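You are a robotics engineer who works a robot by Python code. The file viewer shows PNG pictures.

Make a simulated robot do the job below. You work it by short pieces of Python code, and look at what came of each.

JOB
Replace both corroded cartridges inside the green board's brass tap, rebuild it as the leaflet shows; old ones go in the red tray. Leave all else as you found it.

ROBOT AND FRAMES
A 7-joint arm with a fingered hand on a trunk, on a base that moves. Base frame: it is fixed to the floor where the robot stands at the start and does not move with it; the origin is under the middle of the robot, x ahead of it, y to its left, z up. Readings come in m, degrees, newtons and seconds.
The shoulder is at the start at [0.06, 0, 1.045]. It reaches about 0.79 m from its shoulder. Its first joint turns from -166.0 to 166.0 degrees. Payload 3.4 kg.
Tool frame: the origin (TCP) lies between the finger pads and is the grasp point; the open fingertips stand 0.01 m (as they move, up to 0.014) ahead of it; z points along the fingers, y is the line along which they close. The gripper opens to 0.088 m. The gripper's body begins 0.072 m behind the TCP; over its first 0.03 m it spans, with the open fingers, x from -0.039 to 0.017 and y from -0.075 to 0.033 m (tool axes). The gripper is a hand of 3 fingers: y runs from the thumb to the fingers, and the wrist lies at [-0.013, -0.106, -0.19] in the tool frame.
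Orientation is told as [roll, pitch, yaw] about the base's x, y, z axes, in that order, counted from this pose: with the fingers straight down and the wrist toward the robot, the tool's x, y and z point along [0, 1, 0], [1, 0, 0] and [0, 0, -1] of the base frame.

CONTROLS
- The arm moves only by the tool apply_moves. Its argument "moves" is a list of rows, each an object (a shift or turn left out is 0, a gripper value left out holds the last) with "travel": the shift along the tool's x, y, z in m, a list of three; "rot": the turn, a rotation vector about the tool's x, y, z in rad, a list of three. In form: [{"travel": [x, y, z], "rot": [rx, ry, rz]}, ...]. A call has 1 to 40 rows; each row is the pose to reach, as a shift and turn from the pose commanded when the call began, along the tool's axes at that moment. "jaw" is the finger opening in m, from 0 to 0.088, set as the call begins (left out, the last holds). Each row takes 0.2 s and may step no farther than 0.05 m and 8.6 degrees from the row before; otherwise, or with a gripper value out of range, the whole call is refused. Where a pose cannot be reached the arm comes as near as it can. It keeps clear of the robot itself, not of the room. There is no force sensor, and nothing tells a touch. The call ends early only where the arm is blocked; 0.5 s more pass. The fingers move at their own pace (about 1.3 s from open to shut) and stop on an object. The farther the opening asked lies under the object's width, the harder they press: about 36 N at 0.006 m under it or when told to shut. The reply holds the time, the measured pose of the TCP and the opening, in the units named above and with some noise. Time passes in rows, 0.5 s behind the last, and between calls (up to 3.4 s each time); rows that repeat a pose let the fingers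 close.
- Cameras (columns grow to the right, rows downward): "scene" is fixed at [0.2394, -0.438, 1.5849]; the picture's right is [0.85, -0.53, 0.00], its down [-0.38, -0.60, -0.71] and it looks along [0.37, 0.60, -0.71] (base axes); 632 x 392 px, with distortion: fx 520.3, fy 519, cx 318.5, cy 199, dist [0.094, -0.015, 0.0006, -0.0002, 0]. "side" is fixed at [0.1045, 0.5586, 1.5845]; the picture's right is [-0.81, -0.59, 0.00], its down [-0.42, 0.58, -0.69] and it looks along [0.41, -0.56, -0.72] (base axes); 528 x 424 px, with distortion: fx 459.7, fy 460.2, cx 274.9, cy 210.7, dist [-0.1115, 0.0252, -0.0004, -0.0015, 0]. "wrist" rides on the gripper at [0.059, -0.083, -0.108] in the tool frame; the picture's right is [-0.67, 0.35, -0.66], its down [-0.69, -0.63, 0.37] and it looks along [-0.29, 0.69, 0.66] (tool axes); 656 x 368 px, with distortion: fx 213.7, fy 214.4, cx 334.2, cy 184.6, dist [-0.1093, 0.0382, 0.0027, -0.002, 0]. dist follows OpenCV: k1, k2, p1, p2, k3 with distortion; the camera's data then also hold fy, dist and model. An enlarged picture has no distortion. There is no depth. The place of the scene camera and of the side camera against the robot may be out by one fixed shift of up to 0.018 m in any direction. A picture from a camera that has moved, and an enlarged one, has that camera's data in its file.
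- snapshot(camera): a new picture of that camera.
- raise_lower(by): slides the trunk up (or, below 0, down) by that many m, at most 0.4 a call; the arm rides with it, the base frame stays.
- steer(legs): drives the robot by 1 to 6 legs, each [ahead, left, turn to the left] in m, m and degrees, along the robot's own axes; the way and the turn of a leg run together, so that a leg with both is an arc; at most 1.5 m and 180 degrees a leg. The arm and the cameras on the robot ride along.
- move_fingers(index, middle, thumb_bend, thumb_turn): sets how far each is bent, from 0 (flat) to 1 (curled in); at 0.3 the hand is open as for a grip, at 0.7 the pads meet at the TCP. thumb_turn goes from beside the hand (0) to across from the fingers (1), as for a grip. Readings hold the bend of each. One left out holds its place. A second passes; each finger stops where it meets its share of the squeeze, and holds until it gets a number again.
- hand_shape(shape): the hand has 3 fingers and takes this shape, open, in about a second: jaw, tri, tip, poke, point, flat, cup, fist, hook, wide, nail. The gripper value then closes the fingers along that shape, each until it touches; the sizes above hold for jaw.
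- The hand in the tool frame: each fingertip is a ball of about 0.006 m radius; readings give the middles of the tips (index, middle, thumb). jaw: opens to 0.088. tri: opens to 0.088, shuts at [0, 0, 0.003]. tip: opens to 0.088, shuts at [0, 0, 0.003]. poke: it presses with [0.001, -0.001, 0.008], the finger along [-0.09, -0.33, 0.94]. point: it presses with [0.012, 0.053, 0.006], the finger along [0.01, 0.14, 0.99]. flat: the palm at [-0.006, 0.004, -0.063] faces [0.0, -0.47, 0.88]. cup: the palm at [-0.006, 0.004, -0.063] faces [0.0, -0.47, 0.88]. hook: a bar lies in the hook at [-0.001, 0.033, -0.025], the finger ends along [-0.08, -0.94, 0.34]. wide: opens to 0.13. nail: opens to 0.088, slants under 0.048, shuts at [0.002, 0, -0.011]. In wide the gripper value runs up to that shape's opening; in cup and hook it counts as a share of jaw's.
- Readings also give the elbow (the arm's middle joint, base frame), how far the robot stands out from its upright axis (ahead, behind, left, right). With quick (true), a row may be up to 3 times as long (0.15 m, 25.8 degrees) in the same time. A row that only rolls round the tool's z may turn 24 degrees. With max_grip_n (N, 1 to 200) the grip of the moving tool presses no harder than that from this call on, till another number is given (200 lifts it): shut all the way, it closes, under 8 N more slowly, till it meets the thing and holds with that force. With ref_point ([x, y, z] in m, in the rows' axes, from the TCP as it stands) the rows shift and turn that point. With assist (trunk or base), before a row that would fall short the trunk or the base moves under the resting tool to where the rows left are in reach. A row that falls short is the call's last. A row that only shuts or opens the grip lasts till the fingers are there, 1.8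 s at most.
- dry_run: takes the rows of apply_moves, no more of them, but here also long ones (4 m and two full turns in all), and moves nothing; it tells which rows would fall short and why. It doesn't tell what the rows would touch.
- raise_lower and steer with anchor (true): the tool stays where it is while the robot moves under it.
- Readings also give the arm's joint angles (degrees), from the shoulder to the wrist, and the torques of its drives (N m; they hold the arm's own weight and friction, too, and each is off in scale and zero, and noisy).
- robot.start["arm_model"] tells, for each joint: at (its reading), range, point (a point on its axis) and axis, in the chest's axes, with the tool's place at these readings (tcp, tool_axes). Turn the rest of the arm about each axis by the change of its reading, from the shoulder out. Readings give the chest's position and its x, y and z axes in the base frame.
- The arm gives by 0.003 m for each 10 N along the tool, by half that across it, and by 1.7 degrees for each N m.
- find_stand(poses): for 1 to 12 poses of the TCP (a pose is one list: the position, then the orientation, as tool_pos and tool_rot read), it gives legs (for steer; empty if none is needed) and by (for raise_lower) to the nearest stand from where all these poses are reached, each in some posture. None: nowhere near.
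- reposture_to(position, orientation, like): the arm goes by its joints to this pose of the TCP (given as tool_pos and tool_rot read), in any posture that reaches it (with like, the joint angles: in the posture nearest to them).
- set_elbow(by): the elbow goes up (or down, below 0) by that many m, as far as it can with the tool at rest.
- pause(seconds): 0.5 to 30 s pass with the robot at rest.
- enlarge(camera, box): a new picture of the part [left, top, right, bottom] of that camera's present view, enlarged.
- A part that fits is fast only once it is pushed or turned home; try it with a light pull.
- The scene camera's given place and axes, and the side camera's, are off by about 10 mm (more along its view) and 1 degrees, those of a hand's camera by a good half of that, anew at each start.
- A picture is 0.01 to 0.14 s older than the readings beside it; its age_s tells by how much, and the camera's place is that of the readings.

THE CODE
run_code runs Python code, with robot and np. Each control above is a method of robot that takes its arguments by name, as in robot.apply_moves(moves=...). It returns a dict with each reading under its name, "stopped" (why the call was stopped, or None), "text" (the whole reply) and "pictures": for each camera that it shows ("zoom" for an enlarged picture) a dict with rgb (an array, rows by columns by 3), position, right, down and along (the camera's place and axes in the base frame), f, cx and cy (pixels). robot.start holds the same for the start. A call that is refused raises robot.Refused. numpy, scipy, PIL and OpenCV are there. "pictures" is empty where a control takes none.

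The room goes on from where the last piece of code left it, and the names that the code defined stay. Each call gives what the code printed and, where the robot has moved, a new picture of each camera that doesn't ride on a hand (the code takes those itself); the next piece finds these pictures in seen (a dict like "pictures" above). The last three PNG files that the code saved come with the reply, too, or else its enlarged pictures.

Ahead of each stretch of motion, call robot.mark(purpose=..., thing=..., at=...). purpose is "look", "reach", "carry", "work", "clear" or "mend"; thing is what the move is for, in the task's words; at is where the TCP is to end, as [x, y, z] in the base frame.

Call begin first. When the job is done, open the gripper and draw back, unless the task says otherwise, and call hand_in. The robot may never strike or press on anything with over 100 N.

Request:
begin()

```text
The code runs in /workdir/runs/start0.
time_s: 0.0
tool_pos: [0.3299, -0.2202, 1.1799]
tool_rot: [0.0, 0.1, -0.1]
grip_width: 0.0875
shape: jaw
bend: [0.3, 0.3, 0.3, 0.97]
fingertips: [[0.0044, 0.0483, 0.0017], [-0.0087, 0.0502, 0.003], [0.0007, -0.0509, 0.0006]]
joint angles: [43.8, -12.2, -9.0, 96.6, 28.1, 73.3, -55.8]
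joint torques: [0.11, -4.29, 0.05, -5.22, 0.34, -0.27, 0.05]
elbow: [0.0424, 0.009, 1.3036]
trunk travel left (down, up): [-0.518, 0.072]
robot x, y, heading: [0.0015, 0.0004, -0.1]
stands out: [0.394, 0.245, 0.241, 0.281]
chest position: [-0.0005, -0.0003, 1.0449]
chest axes: [[1.0, 0.0, 0.0007], [0.0, 1.0, -0.0003], [-0.0007, 0.0003, 1.0]]
at 0 s; pictures: scene, side
```

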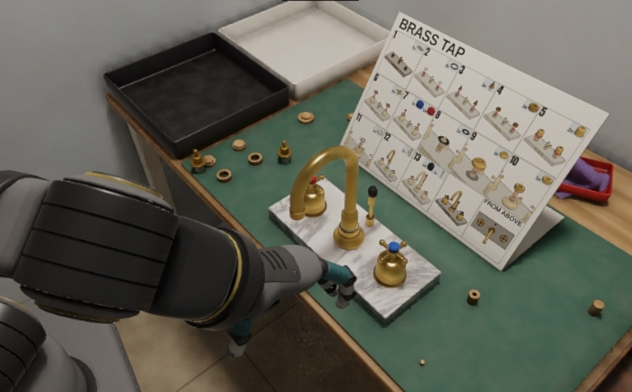

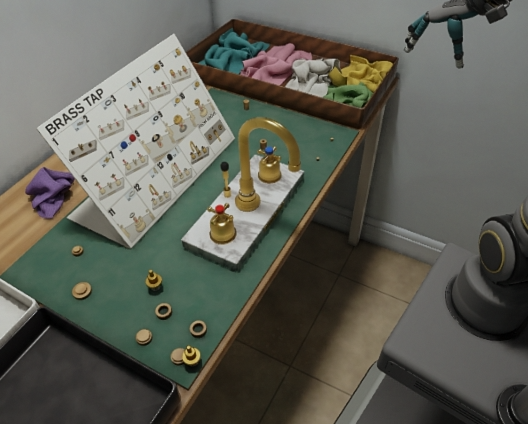

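```python
import cv2, json
from PIL import Image
print(robot.start.keys())
for k,v in robot.start.items():
    if k not in ('pictures','text'): print(k, v)
for k,p in robot.start['pictures'].items():
    print(k,{a:b for a,b in p.items() if a!='rgb'})
def zoom(cam, box, name=None):
    r=robot.enlarge(camera=cam, box=box)
    p=r['pictures']['zoom']
    if name: Image.fromarray(p['rgb']).save(name)
    return p
p=zoom('scene',[370,0,520,130],'z1.png'); print(p['rgb'].shape,{a:b for a,b in p.items() if a!='rgb'})
p=zoom('scene',[470,50,620,190],'z2.png')
p=zoom('scene',[335,90,480,230],'z3.png')
```

```text
dict_keys(['stopped', 'text', 'time_s', 'tool_pos', 'tool_rot', 'grip_width', 'shape', 'bend', 'fingertips', 'joint angles', 'joint torques', 'elbow', 'trunk travel left (down, up)', 'robot x, y, heading', 'stands out', 'chest position', 'chest axes', 'pictures', 'arm_model'])
stopped None
time_s 0.0
tool_pos [0.3299, -0.2202, 1.1799]
tool_rot [0.0, 0.1, -0.1]
grip_width 0.0875
shape jaw
bend [0.3, 0.3, 0.3, 0.97]
fingertips [[0.0044, 0.0483, 0.0017], [-0.0087, 0.0502, 0.003], [0.0007, -0.0509, 0.0006]]
joint angles [43.8, -12.2, -9.0, 96.6, 28.1, 73.3, -55.8]
joint torques [0.11, -4.29, 0.05, -5.22, 0.34, -0.27, 0.05]
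elbow [0.0424, 0.009, 1.3036]
trunk travel left (down, up) [-0.518, 0.072]
robot x, y, heading [0.0015, 0.0004, -0.1]
stands out [0.394, 0.245, 0.241, 0.281]
chest position [-0.0005, -0.0003, 1.0449]
chest axes [[1.0, 0.0, 0.0007], [0.0, 1.0, -0.0003], [-0.0007, 0.0003, 1.0]]
arm_model {'at': [43.77, -12.16, -8.97, 96.62, 28.11, 73.27, -55.8], 'range': [[-164.0, 164.0], [-84.0, 118.0], [-147.0, 147.0], [2.0, 147.0], [-164.0, 164.0], [-115.0, 115.0], [-172.0, 172.0]], 'point': [[0.0606, -0.0003, -0.1532], [0.0607, -0.0003, 0.0003], [0.0489, 0.0111, 0.0767], [0.0415, 0.0108, 0.262], [0.0986, -0.066, 0.3054], [0.226, -0.2334, 0.3251], [0.2681, -0.2333, 0.2692]], 'axis': [[-0.0007, 0.0003, -1.0], [0.6918, 0.7221, -0.0003], [-0.1514, 0.1455, 0.9777], [0.7934, 0.6079, 0.0324], [0.6031, -0.7922, 0.0934], [0.6609, 0.5619, 0.4975], [0.6013, 0.0002, -0.799]], 'slides': [False, False, False, False, False, False, False], 'tcp': [0.3318, -0.2206, 0.1352], 'tool_axes': [[0.0, 1.0, 0.0003], [1.0, 0.0, -0.0007], [-0.0007, 0.0003, -1.0]]}
scene {'position': array([ 0.2394, -0.438 ,  1.5849]), 'right': array([ 0.8481, -0.5298,  0.    ]), 'down': array([-0.3751, -0.6004, -0.7062]), 'along': array([ 0.3742,  0.599 , -0.708 ]), 'f': 520.3, 'cx': 318.5, 'cy': 199.0, 'fy': 519.0, 'dist': array([ 0.094 , -0.015 ,  0.0006, -0.0002,  0.    ]), 'model': 'radial', 'age_s': 0.06}
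wrist {'position': array([ 0.2479, -0.1619,  1.2888]), 'right': array([ 0.349 , -0.6701,  0.6551]), 'down': array([-0.6286, -0.6858, -0.3667]), 'along': array([ 0.695 , -0.2838, -0.6606]), 'f': 213.7, 'cx': 334.2, 'cy': 184.6, 'fy': 214.4, 'dist': array([-0.1093,  0.0382,  0.0027, -0.002 ,  0.    ]), 'model': 'radial', 'age_s': 0.029}
side {'position': array([0.1045, 0.5586, 1.5845]), 'right': array([-0.8095, -0.5871,  0.    ]), 'down': array([-0.4241,  0.5847, -0.6916]), 'along': array([ 0.4061, -0.5598, -0.7223]), 'f': 459.7, 'cx': 274.9, 'cy': 210.7, 'fy': 460.2, 'dist': array([-0.1115,  0.0252, -0.0004, -0.0015,  0.    ]), 'model': 'radial', 'age_s': 0.1}
(389, 632, 3) {'position': array([ 0.2394, -0.438 ,  1.5849]), 'right': array([ 0.8481, -0.5298,  0.    ]), 'down': array([-0.3751, -0.6004, -0.7062]), 'along': array([ 0.3742,  0.599 , -0.708 ]), 'f': 1574.7, 'cx': -61.7, 'cy': 595.8, 'age_s': 0.06}
at 0 s; pictures: z1.png, z2.png, z3.png
```

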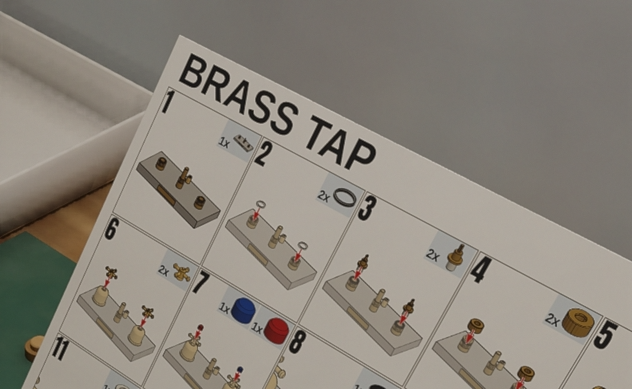

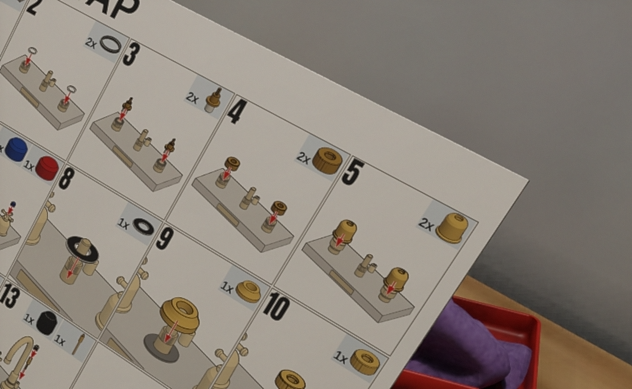

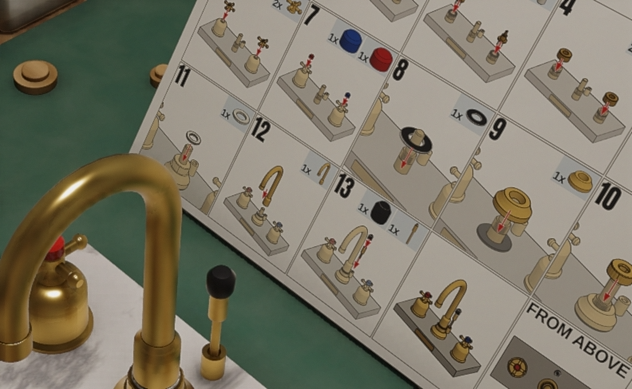

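```python
p=zoom('scene',[375,30,480,95],'z1.png')
p=zoom('scene',[450,70,590,175],'z2.png')
p=zoom('scene',[355,70,460,145],'z3.png')
```

```text
at 0 s; pictures: z1.png, z2.png, z3.png
```

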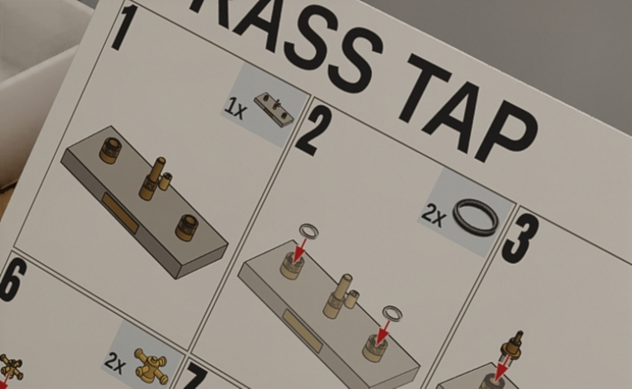

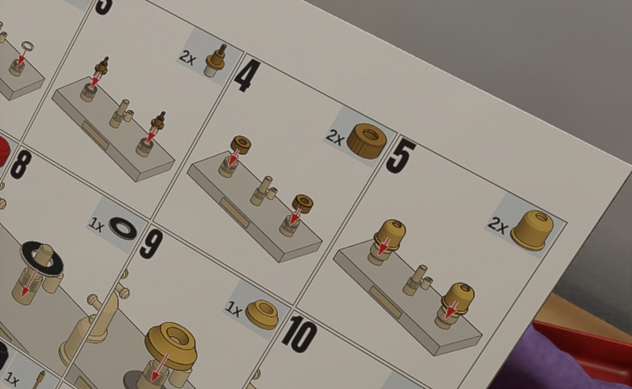

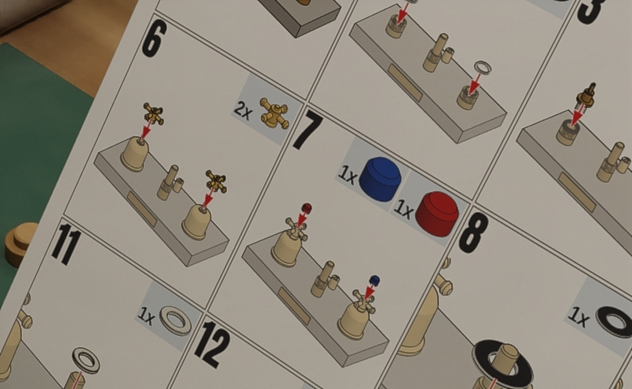

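```python
p=zoom('scene',[430,180,540,260],'z1.png')
p=zoom('scene',[260,140,450,330],'z2.png')
p=zoom('side',[170,110,320,275],'z3.png')
```

```text
at 0 s; pictures: z1.png, z2.png, z3.png
```

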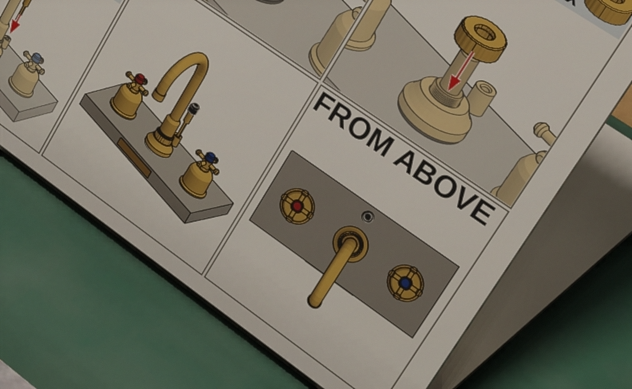

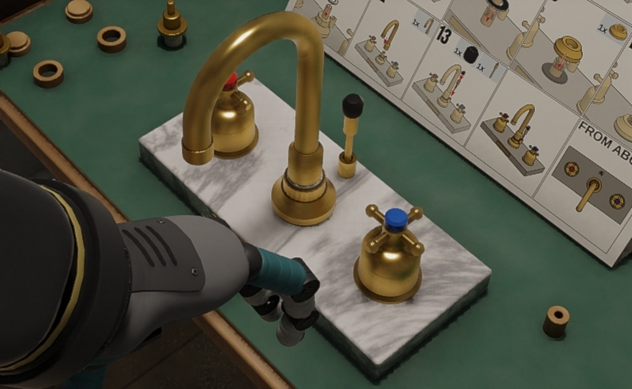

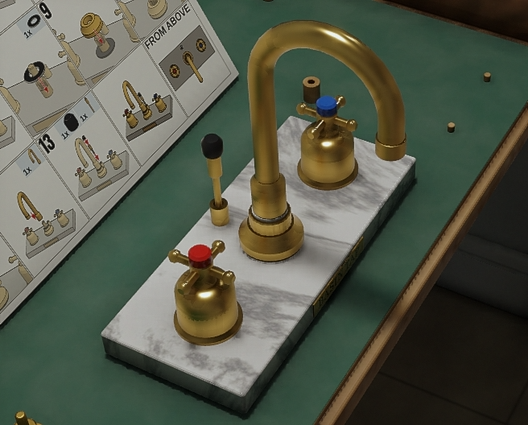

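```python
p=zoom('scene',[180,105,325,190],'z1.png')
p=zoom('side',[60,240,220,380],'z2.png')
p=zoom('scene',[400,270,632,392],'z3.png')
```

```text
at 0 s; pictures: z1.png, z2.png, z3.png
```

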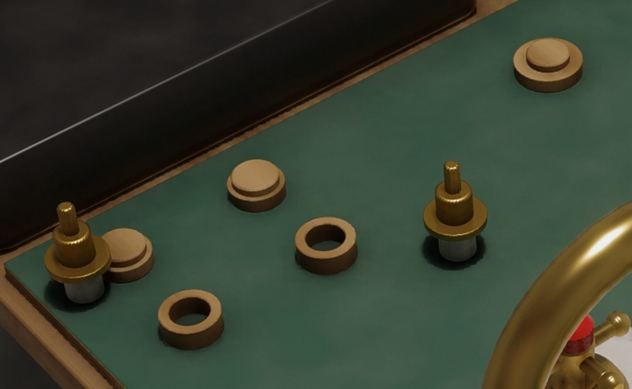

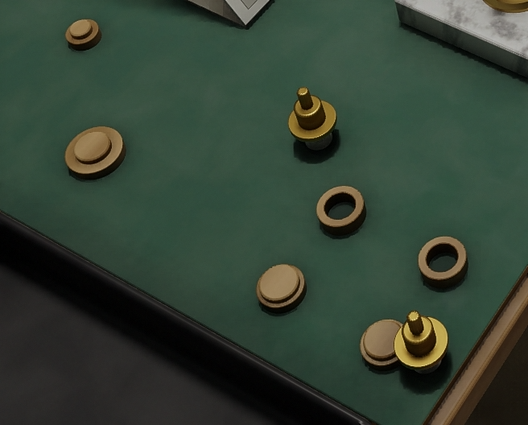

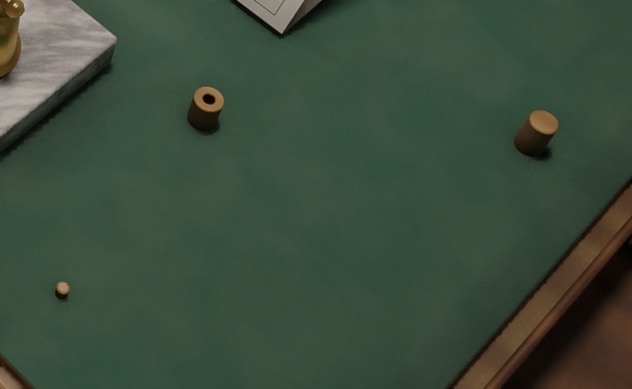

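```python
p=zoom('scene',[527,140,632,230],'z1.png')
p=zoom('side',[0,140,130,260],'z2.png')
r=robot.snapshot(camera='wrist'); Image.fromarray(r['pictures']['wrist']['rgb']).save('z3.png')
```

```text
at 0 s; pictures: z1.png, z2.png, z3.png
```

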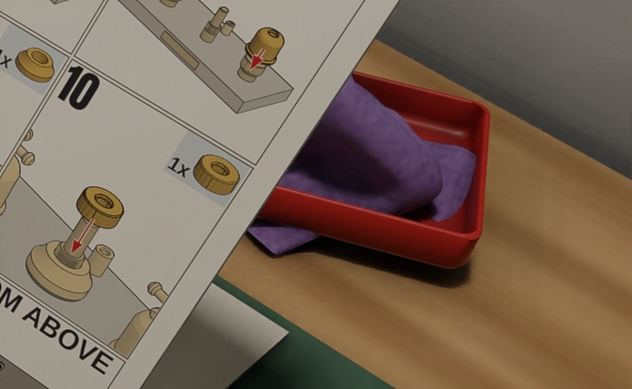

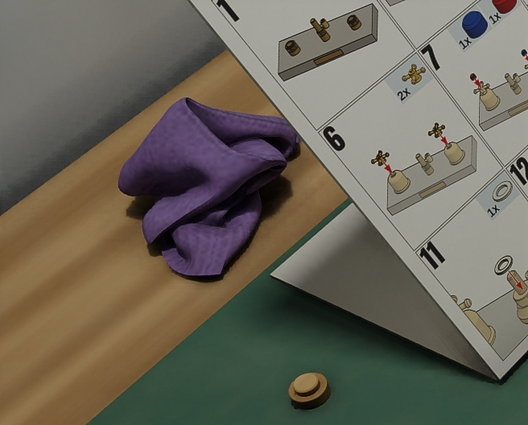

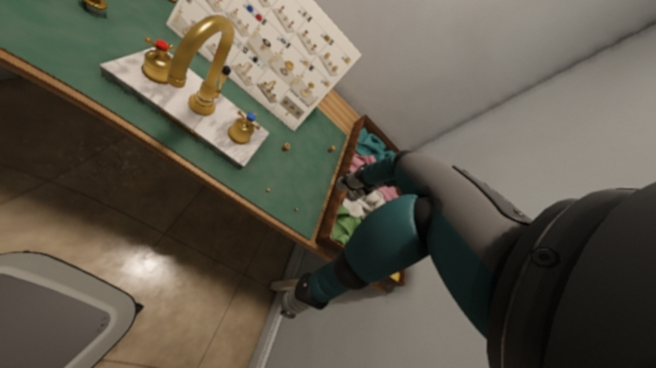

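```python
from scipy.spatial.transform import Rotation as Rot
from scipy.optimize import least_squares
np.set_printoptions(precision=4, suppress=True, linewidth=160)
PICS={}
def zoom(cam, box, name=None, key=None):
    r=robot.enlarge(camera=cam, box=[float(b) for b in box])
    p=r['pictures']['zoom']; p['cam']=cam
    if name: Image.fromarray(p['rgb']).save(name)
    if key: PICS[key]=p
    return p
def zc(cam,u,v,name=None,key=None,mag=6):
    W,H={'scene':(632,392),'side':(528,424),'wrist':(656,368)}[cam]
    w,h=W/mag/2,H/mag/2
    u=min(max(u,w),W-w); v=min(max(v,h),H-h)
    return zoom(cam,[u-w,v-h,u+w,v+h],name,key)
def info(p): return {a:b for a,b in p.items() if a not in('rgb','position','right','down','along')}
def save_grid(p,name,scale=2,step=50,pts=None):
    im=cv2.resize(p['rgb'],None,fx=scale,fy=scale,interpolation=cv2.INTER_CUBIC)
    H,W=p['rgb'].shape[:2]
    for x in range(0,W,step):
        X=int((x+.5)*scale); cv2.line(im,(X,0),(X,8),(255,255,0),1); cv2.putText(im,str(x),(X+2,20),0,0.4,(255,255,0),1)
        for y in range(0,H,step):
            Y=int((y+.5)*scale); cv2.drawMarker(im,(X,Y),(0,255,255),cv2.MARKER_CROSS,5,1)
    for y in range(0,H,step):
        Y=int((y+.5)*scale); cv2.line(im,(0,Y),(8,Y),(255,255,0),1); cv2.putText(im,str(y),(10,Y+4),0,0.4,(255,255,0),1)
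    if pts is not None:
        for q in pts: cv2.circle(im,(int((q[0]+.5)*scale),int((q[1]+.5)*scale)),2,(255,0,255),-1)
    Image.fromarray(im).save(name)
p=zc('scene',391,265,key='sc_blue0'); save_grid(p,'z1.png'); print(info(p))
p=zc('side',269,163,key='si_blue0'); save_grid(p,'z2.png'); print(info(p))
p=zc('side',222,224,key='si_red0'); save_grid(p,'z3.png'); print(info(p))
```

```text
{'f': 3099.0, 'cx': -113.4, 'cy': -197.7, 'age_s': 0.06, 'cam': 'scene'}
{'f': 2747.4, 'cx': 299.0, 'cy': 498.2, 'age_s': 0.1, 'cam': 'side'}
{'f': 2741.8, 'cx': 581.0, 'cy': 132.7, 'age_s': 0.1, 'cam': 'side'}
at 0 s; pictures: z1.png, z2.png, z3.png
```

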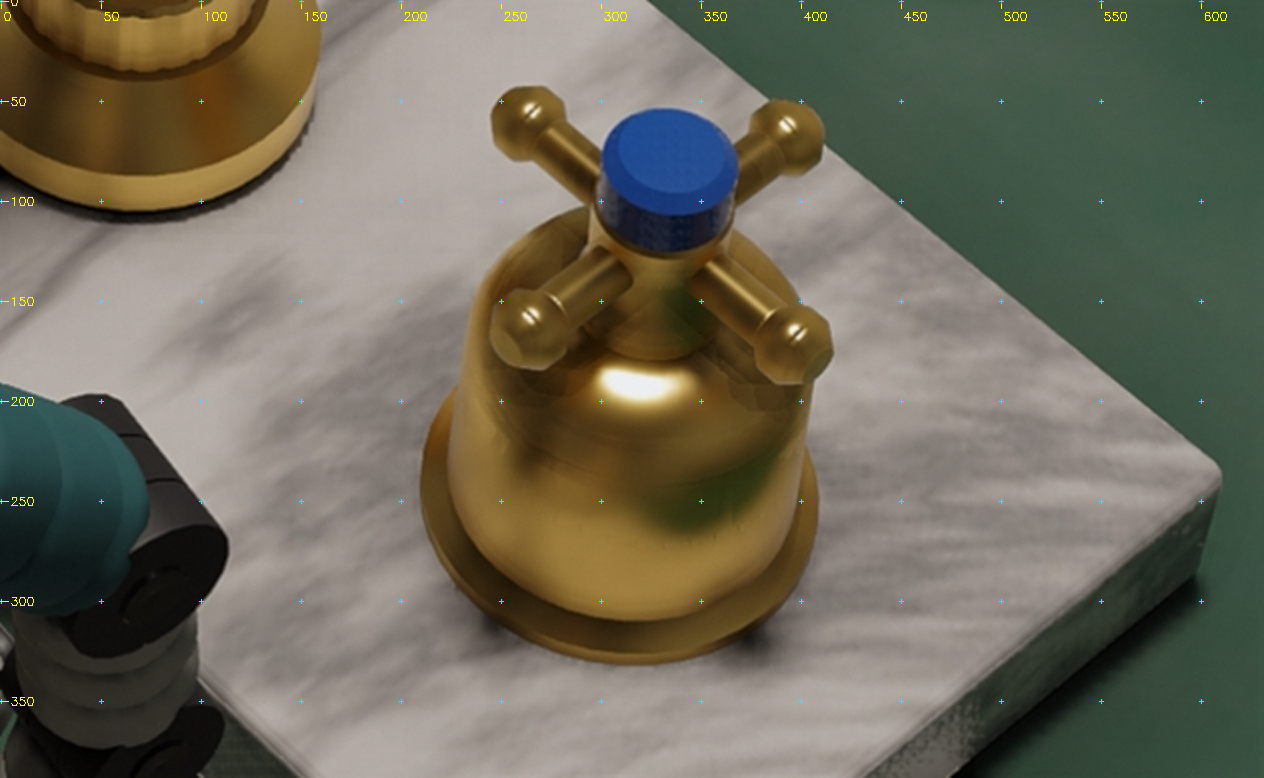

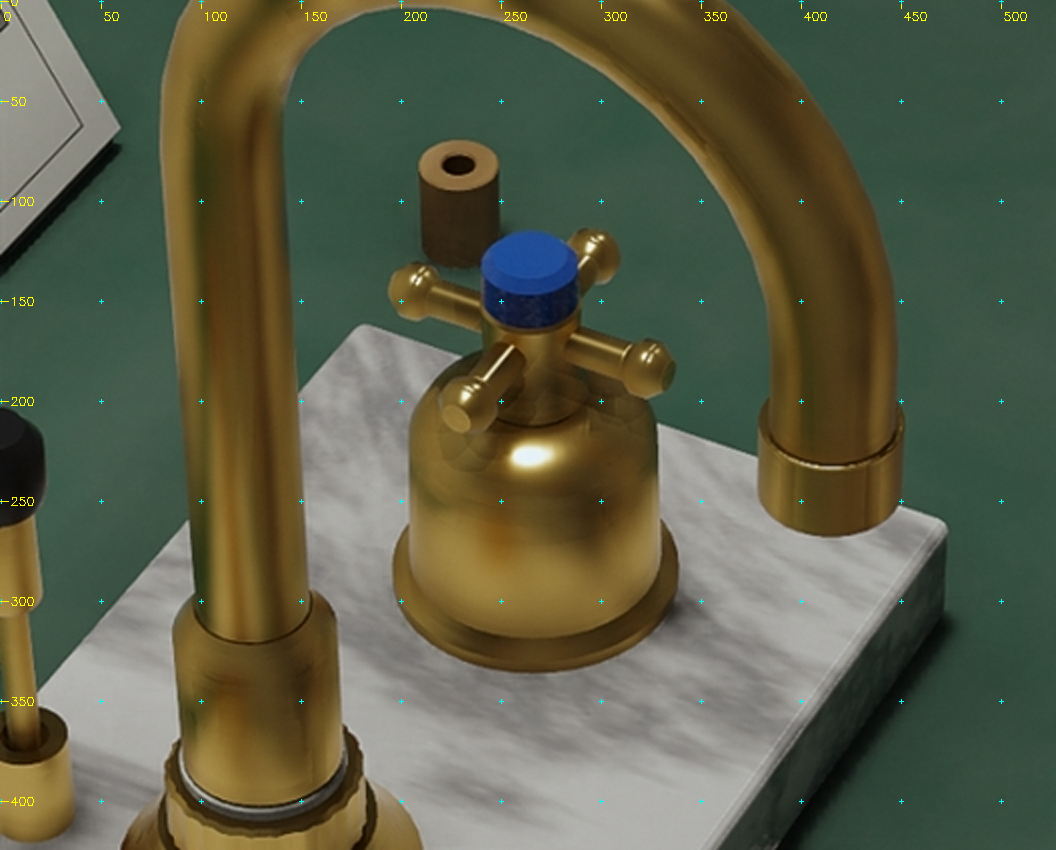

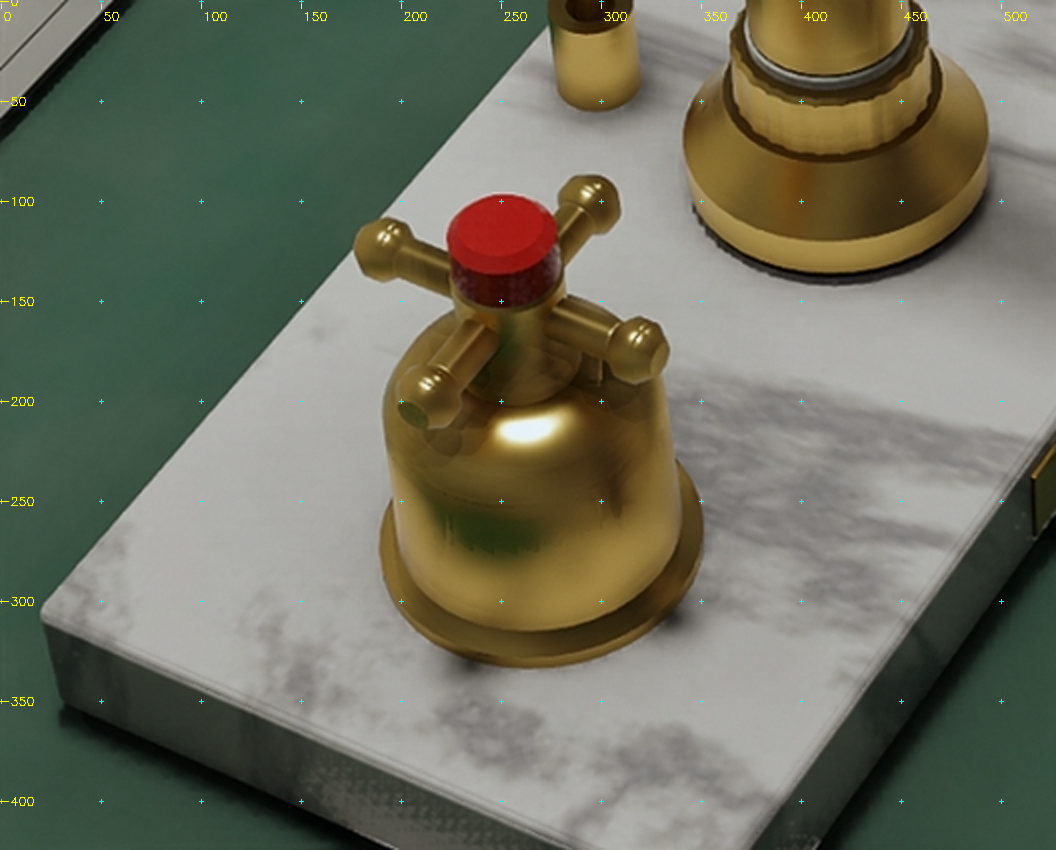

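```python
p=zc('scene',312,195,key='sc_red0'); save_grid(p,'z1.png'); print(info(p))
p=zc('scene',240,160,key='sc_cart0'); save_grid(p,'z2.png'); print(info(p))
p=zc('side',175,340,key='si_cartA0'); save_grid(p,'z3.png'); print(info(p))
```

```text
{'f': 3091.4, 'cx': 354.3, 'cy': 218.5, 'age_s': 0.06, 'cam': 'scene'}
{'f': 3095.1, 'cx': 780.5, 'cy': 426.7, 'age_s': 0.06, 'cam': 'scene'}
{'f': 2636.5, 'cx': 847.4, 'cy': -542.0, 'age_s': 0.1, 'cam': 'side'}
at 0 s; pictures: z1.png, z2.png, z3.png
```

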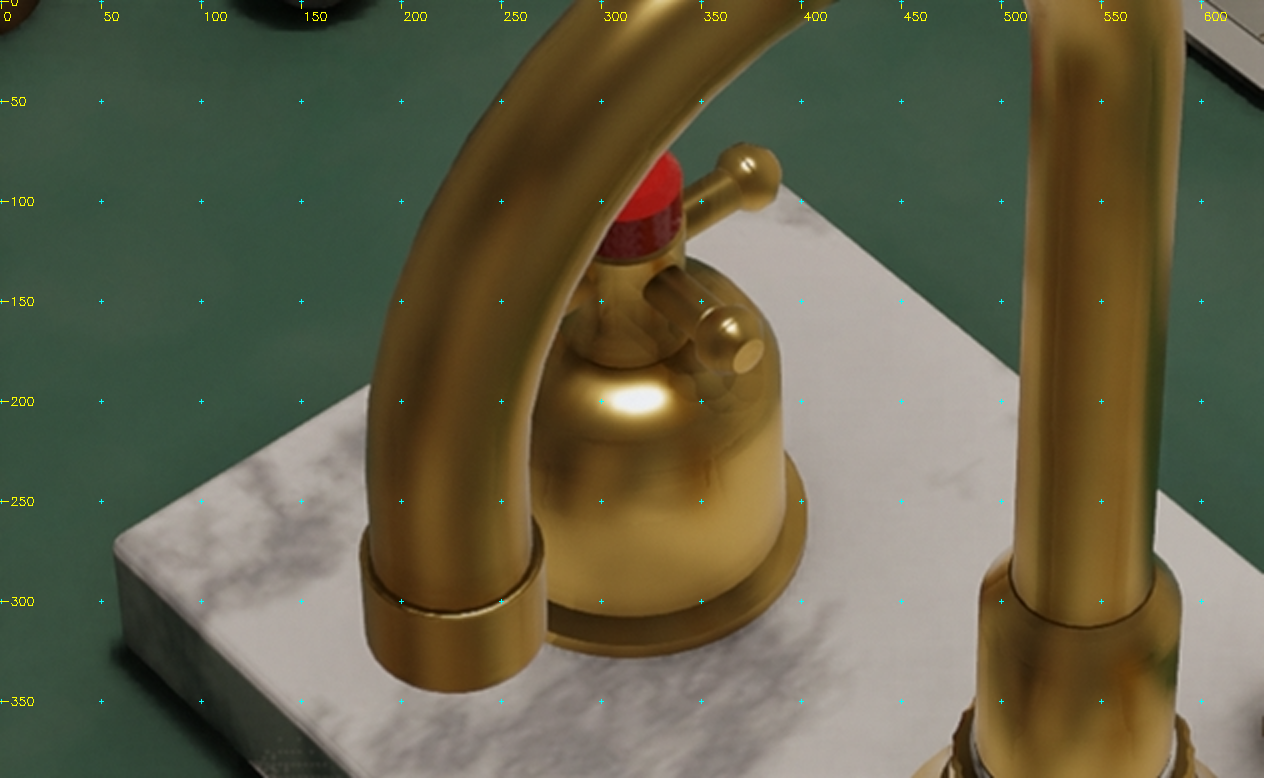

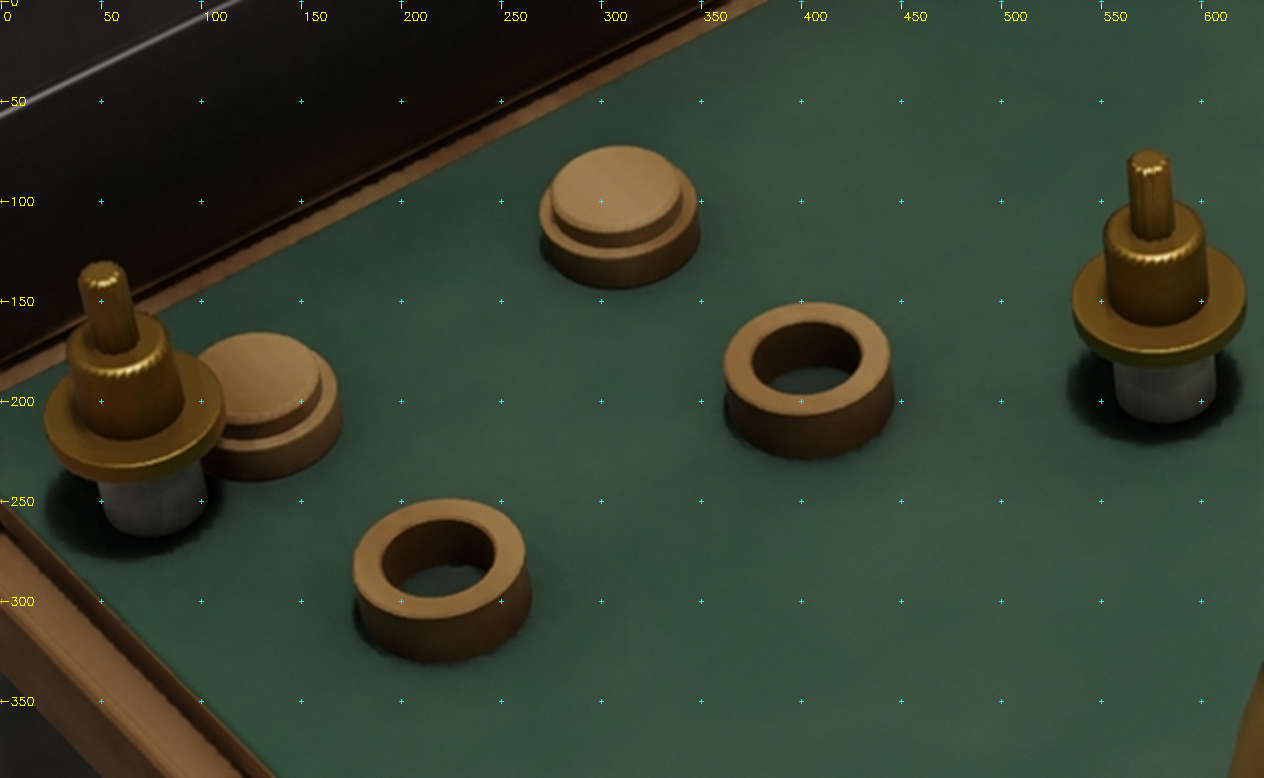

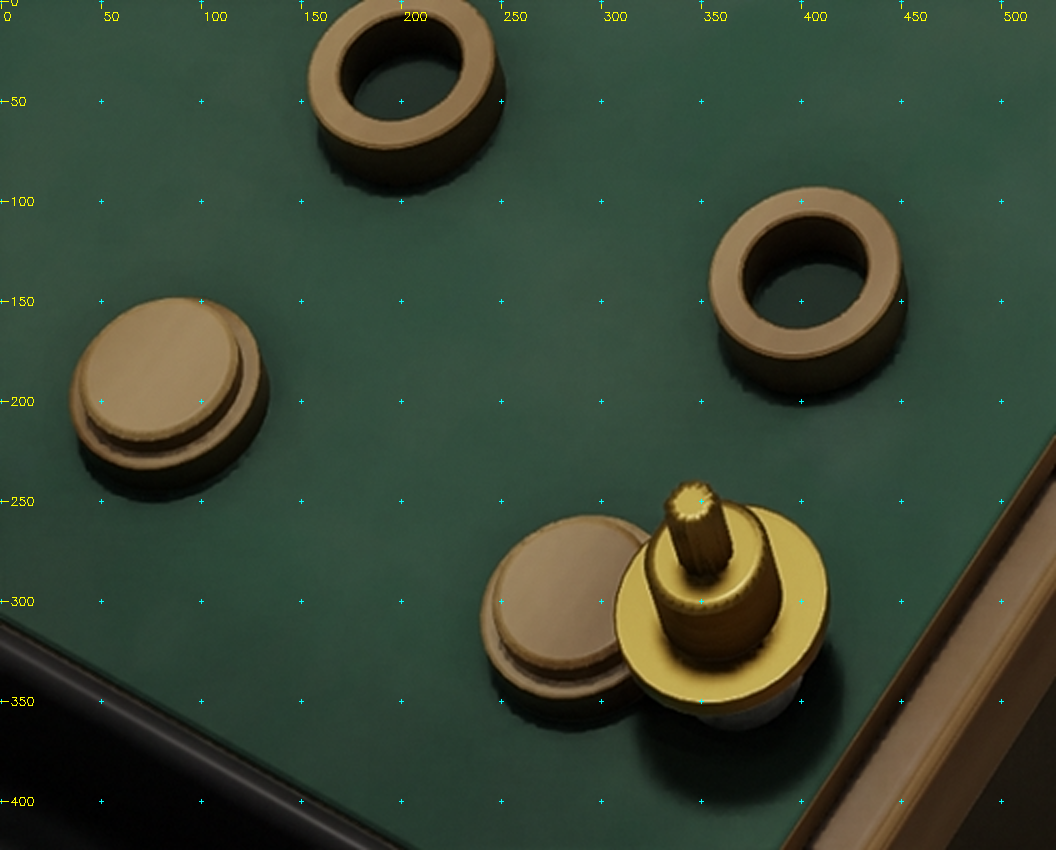

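```python
p=zc('side',160,295,key='si_cartB0'); save_grid(p,'z1.png'); print(info(p))
p=zc('scene',440,330,key='sc_peg0',mag=4); save_grid(p,'z2.png'); print(info(p))
p=zc('side',285,135,key='si_peg0',mag=4); save_grid(p,'z3.png'); print(info(p))
```

```text
{'f': 2672.0, 'cx': 941.5, 'cy': -284.8, 'age_s': 0.1, 'cam': 'side'}
{'f': 2079.7, 'cx': -162.7, 'cy': -323.4, 'age_s': 0.06, 'cam': 'scene'}
{'f': 1818.1, 'cx': 222.9, 'cy': 514.6, 'age_s': 0.1, 'cam': 'side'}
at 0 s; pictures: z1.png, z2.png, z3.png
```

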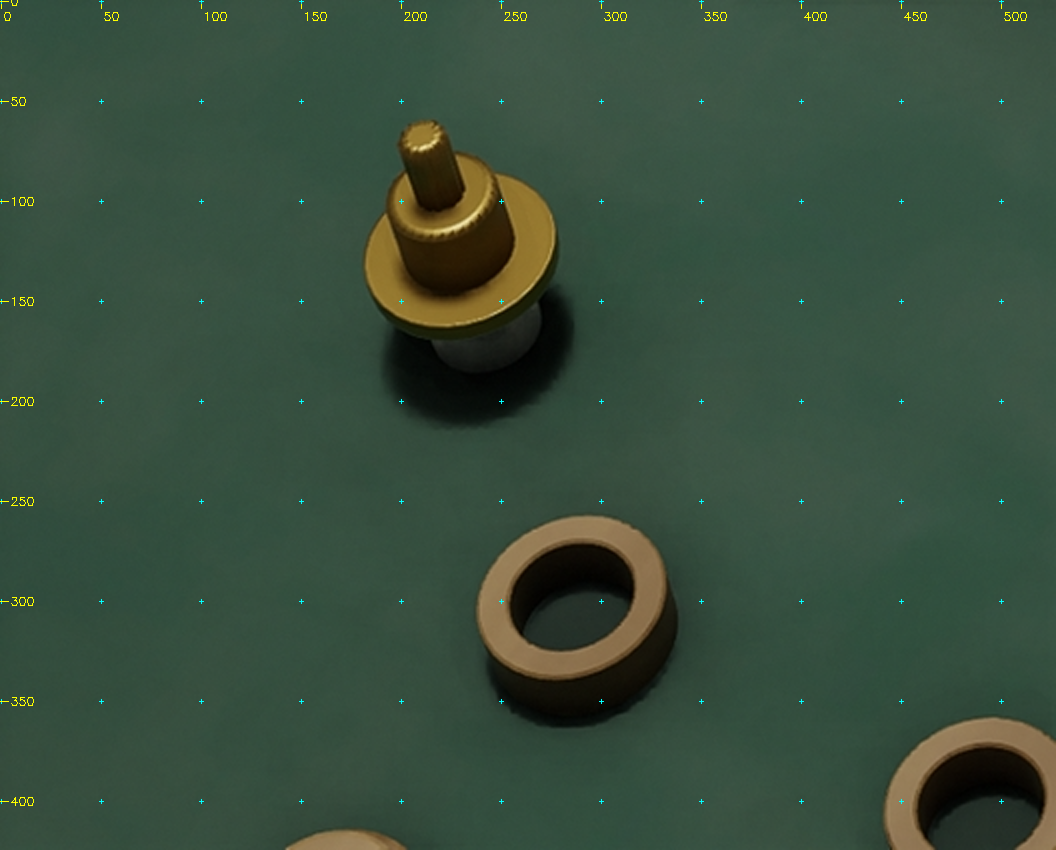

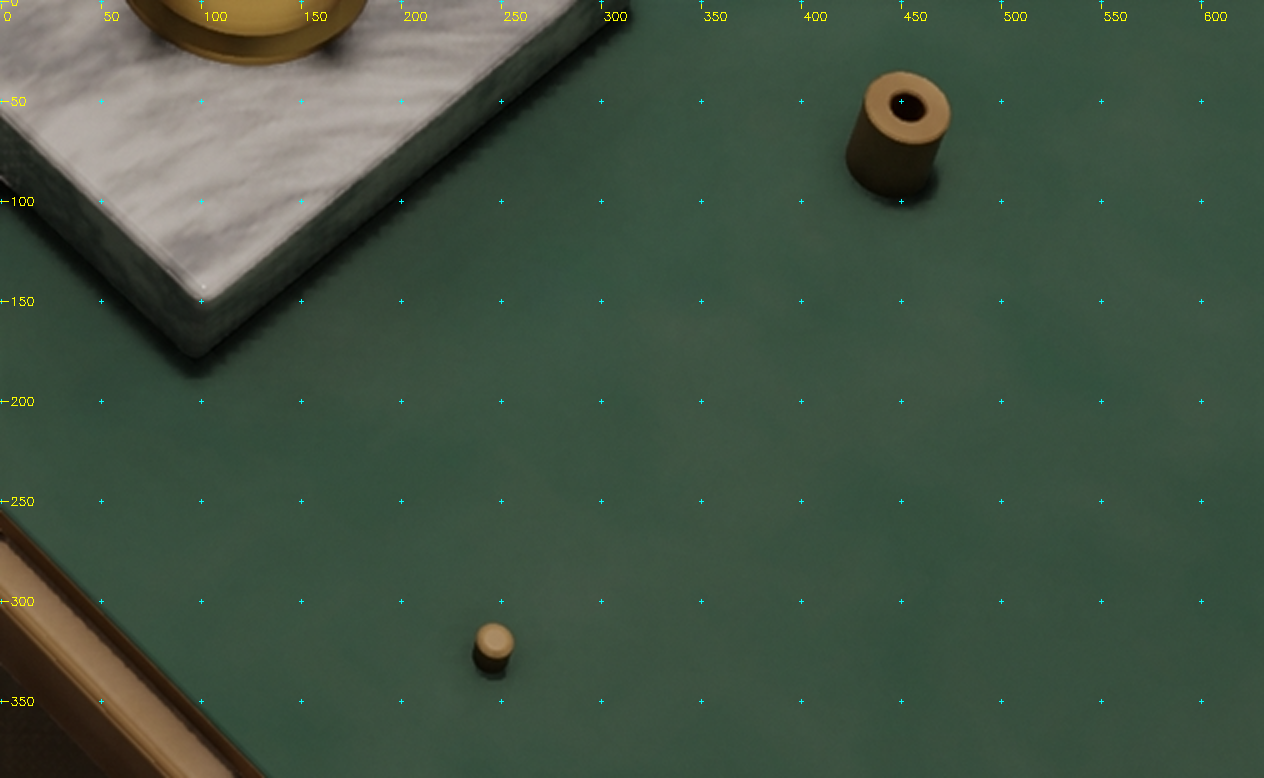

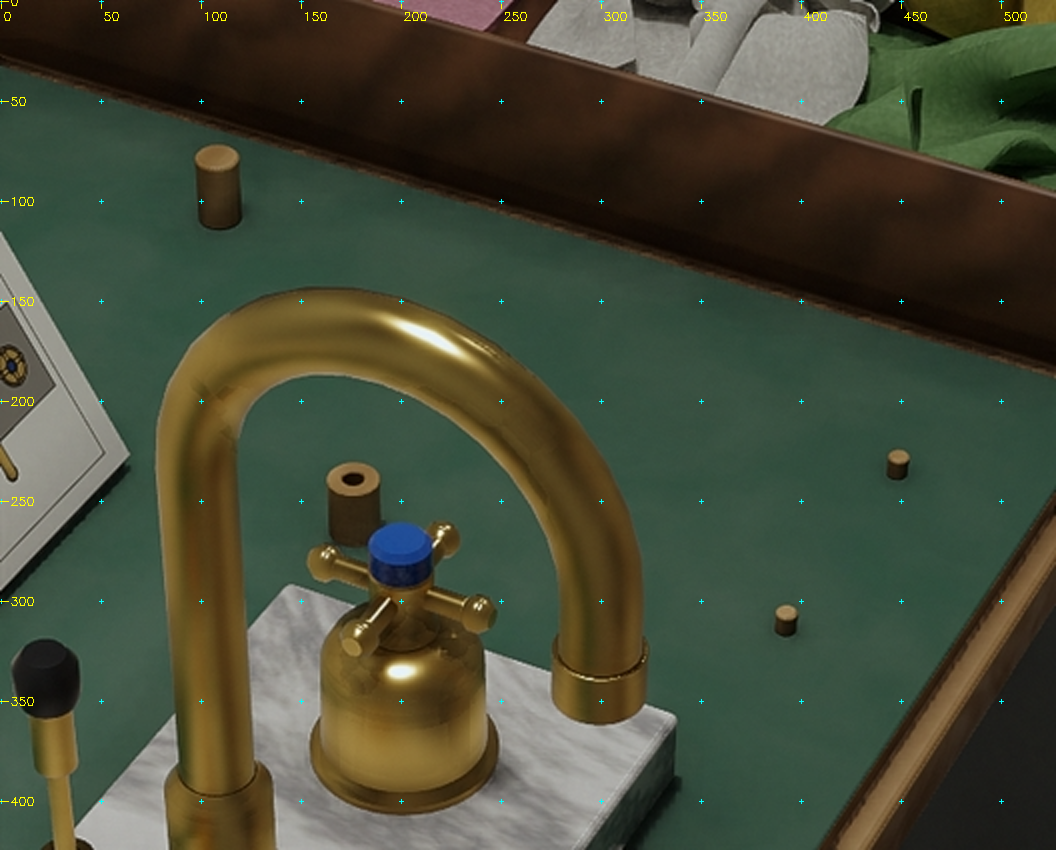

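```python
CORR={'scene':np.zeros(6),'side':np.zeros(6),'wrist':np.zeros(6)}
def campose(p,corr=None):
    R=np.array([p['right'],p['down'],p['along']]).T
    U,_,Vt=np.linalg.svd(R); R=U@Vt
    c=(corr or CORR)[p['cam']]
    return np.array(p['position'])+R@c[:3], R@Rot.from_rotvec(c[3:]).as_matrix()
def proj(p,X,corr=None):
    o,R=campose(p,corr); q=(np.atleast_2d(X)-o)@R
    x=q[:,0]/q[:,2]; y=q[:,1]/q[:,2]
    if 'dist' in p and p['dist'] is not None:
        k1,k2,p1,p2,k3=p['dist']; r2=x*x+y*y; k=1+k1*r2+k2*r2*r2+k3*r2**3
        x,y=x*k+2*p1*x*y+p2*(r2+2*x*x), y*k+p1*(r2+2*y*y)+2*p2*x*y
    out=np.stack([p['f']*x+p['cx'],p.get('fy',p['f'])*y+p['cy']],1)
    return out if np.ndim(X)>1 else out[0]
def ray(p,uv,corr=None):
    o,R=campose(p,corr)
    if 'dist' in p and p['dist'] is not None:
        K=np.array([[p['f'],0,p['cx']],[0,p.get('fy',p['f']),p['cy']],[0,0,1]])
        x,y=cv2.undistortPointsIter(np.array([[uv]],float),K,np.array(p['dist']),None,None,(3,100,1e-9))[0,0]
    else: x=(uv[0]-p['cx'])/p['f']; y=(uv[1]-p['cy'])/p['f']
    d=R@np.array([x,y,1]); return o,d/np.linalg.norm(d)
def S(u,v): return (u/2-.5,v/2-.5)
def tri(obs,corr=None):
    A=np.zeros((3,3));b=np.zeros(3);rs=[]
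    for k,uv in obs:
        o,d=ray(PICS[k] if isinstance(k,str) else k,uv,corr); M=np.eye(3)-np.outer(d,d);A+=M;b+=M@o;rs.append((o,M))
    X=np.linalg.solve(A,b); return X,max(np.linalg.norm(M@(X-o)) for o,M in rs)
def onz(k,uv,z):
    o,d=ray(PICS[k] if isinstance(k,str) else k,uv); return o+d*(z-o[2])/d[2]
OBS={
'bcap':[('sc_blue0',S(668,151)),('si_blue0',S(530,256))],
'b+y':[('sc_blue0',S(528,123)),('si_blue0',S(468,403))],
'b+x':[('sc_blue0',S(787,136)),('si_blue0',S(415,291))],
'b-x':[('sc_blue0',S(530,329)),('si_blue0',S(648,368))],
'b-y':[('sc_blue0',S(793,344)),('si_blue0',S(594,256))],
'r+x':[('sc_red0',S(749,177)),('si_red0',S(384,248))],
'r-y':[('sc_red0',S(728,340)),('si_red0',S(589,204))],
'slab+x-y':[('sc_blue0',S(1222,470)),('si_blue0',S(360,323))],
'slab-x-y':[('sc_peg0',S(206,303)),('si_blue0',S(948,524))],
'cartA':[('sc_cart0',S(102,274)),('si_cartA0',S(692,500))],
'cartB':[('sc_cart0',S(1149,162)),('si_cartB0',S(424,136))],
'ring1':[('sc_cart0',S(439,558)),('si_cartA0',S(805,272))],
'ring2':[('sc_cart0',S(807,358)),('si_cartB0',S(572,597))],
'disc1':[('sc_cart0',S(616,189)),('si_cartA0',S(160,367))],
'tube':[('sc_peg0',S(907,107)),('si_peg0',S(353,479))],
'peg1':[('sc_peg0',S(495,639)),('si_peg0',S(786,612))],
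}
for k,o in OBS.items(): print(k,*tri(o))
def Rtool(rpy): return Rot.from_euler('xyz',rpy,degrees=True).as_matrix()@np.array([[0,1,0],[1,0,0],[0,0,-1.]]).T
st=robot.start
tips=np.array(st['tool_pos'])+np.array(st['fingertips'])@Rtool(st['tool_rot']).T
print(tips)
p=zc('scene',290,315,key='sc_hand0',mag=4); save_grid(p,'z1.png',pts=proj(p,tips))
p=zc('side',437,42,key='si_hand0',mag=6); save_grid(p,'z2.png',pts=proj(p,tips))
```

```text
bcap [ 0.5905 -0.0688  0.9677] 0.017468541920120942
b+y [ 0.5876 -0.045   0.9509] 0.017823360854095905
b+x [ 0.6148 -0.0652  0.9511] 0.01795607880245565
b-x [ 0.5673 -0.0722  0.9505] 0.017880898660297757
b-y [ 0.5939 -0.0924  0.9511] 0.017879524114990122
r+x [0.5876 0.1319 0.9506] 0.018762183803691875
r-y [0.5669 0.1048 0.9503] 0.01849876490745594
slab+x-y [ 0.6638 -0.1083  0.8922] 0.018698947109553932
slab-x-y [ 0.5366 -0.1275  0.889 ] 0.018701357306597152
cartA [0.4366 0.3624 0.9173] 0.019646398857916608
cartB [0.5972 0.2916 0.9182] 0.0203269001843863
ring1 [0.4687 0.3129 0.8756] 0.020322798407505237
ring2 [0.5438 0.3233 0.8767] 0.020739828065586583
disc1 [0.5352 0.3811 0.878 ] 0.02091730803290114
tube [ 0.6822 -0.1655  0.8878] 0.018420293428212223
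peg1 [ 0.5465 -0.2043  0.872 ] 0.01860735517343675
[[ 0.3782 -0.2159  1.1781]
 [ 0.3801 -0.229   1.1768]
 [ 0.279  -0.2194  1.1794]]
at 0 s; pictures: z1.png, z2.png
```

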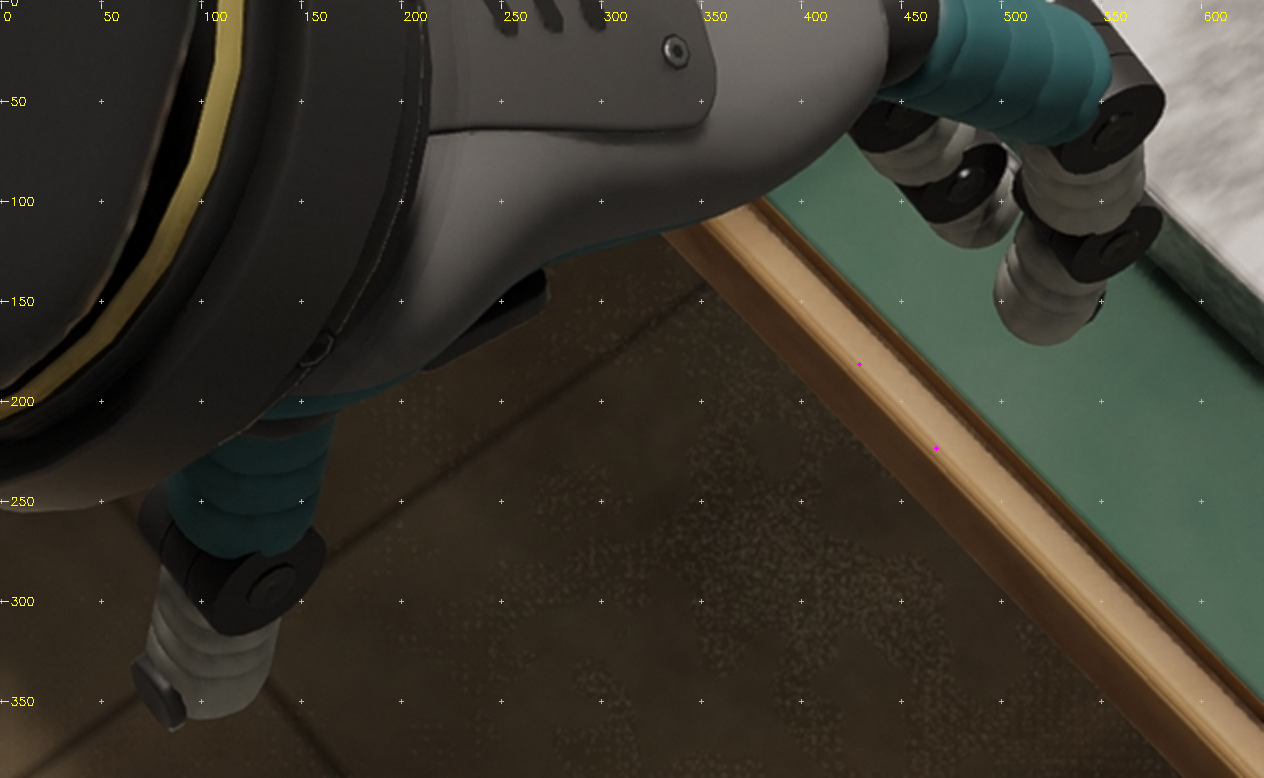

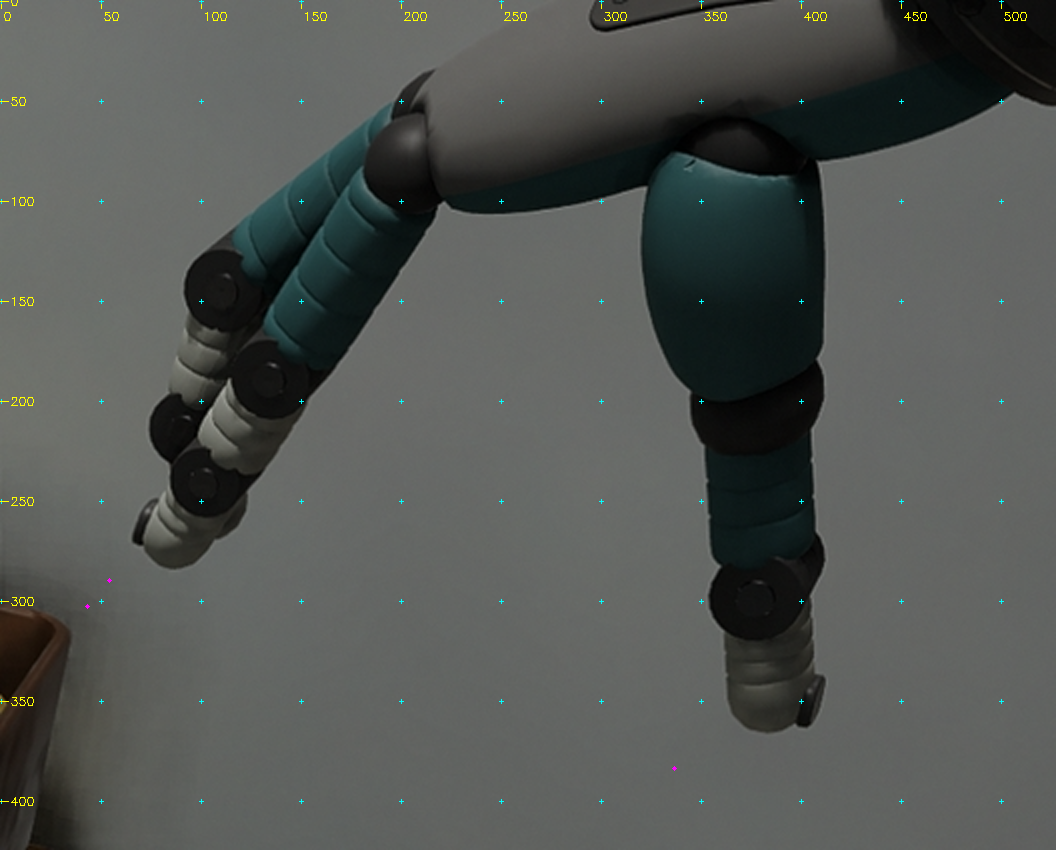

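```python
p=zc('wrist',205,100,key='w0a',mag=2.6); save_grid(p,'z1.png'); print(info(p))
p=zc('wrist',320,235,key='w0b',mag=2.2); save_grid(p,'z2.png',pts=proj(p,tips)); print(info(p))
```

```text
{'f': 516.7, 'cx': 663.0, 'cy': 406.0, 'age_s': 0.029, 'cam': 'wrist'}
{'f': 438.7, 'cx': 358.4, 'cy': 76.4, 'age_s': 0.029, 'cam': 'wrist'}
at 0 s; pictures: z1.png, z2.png
```

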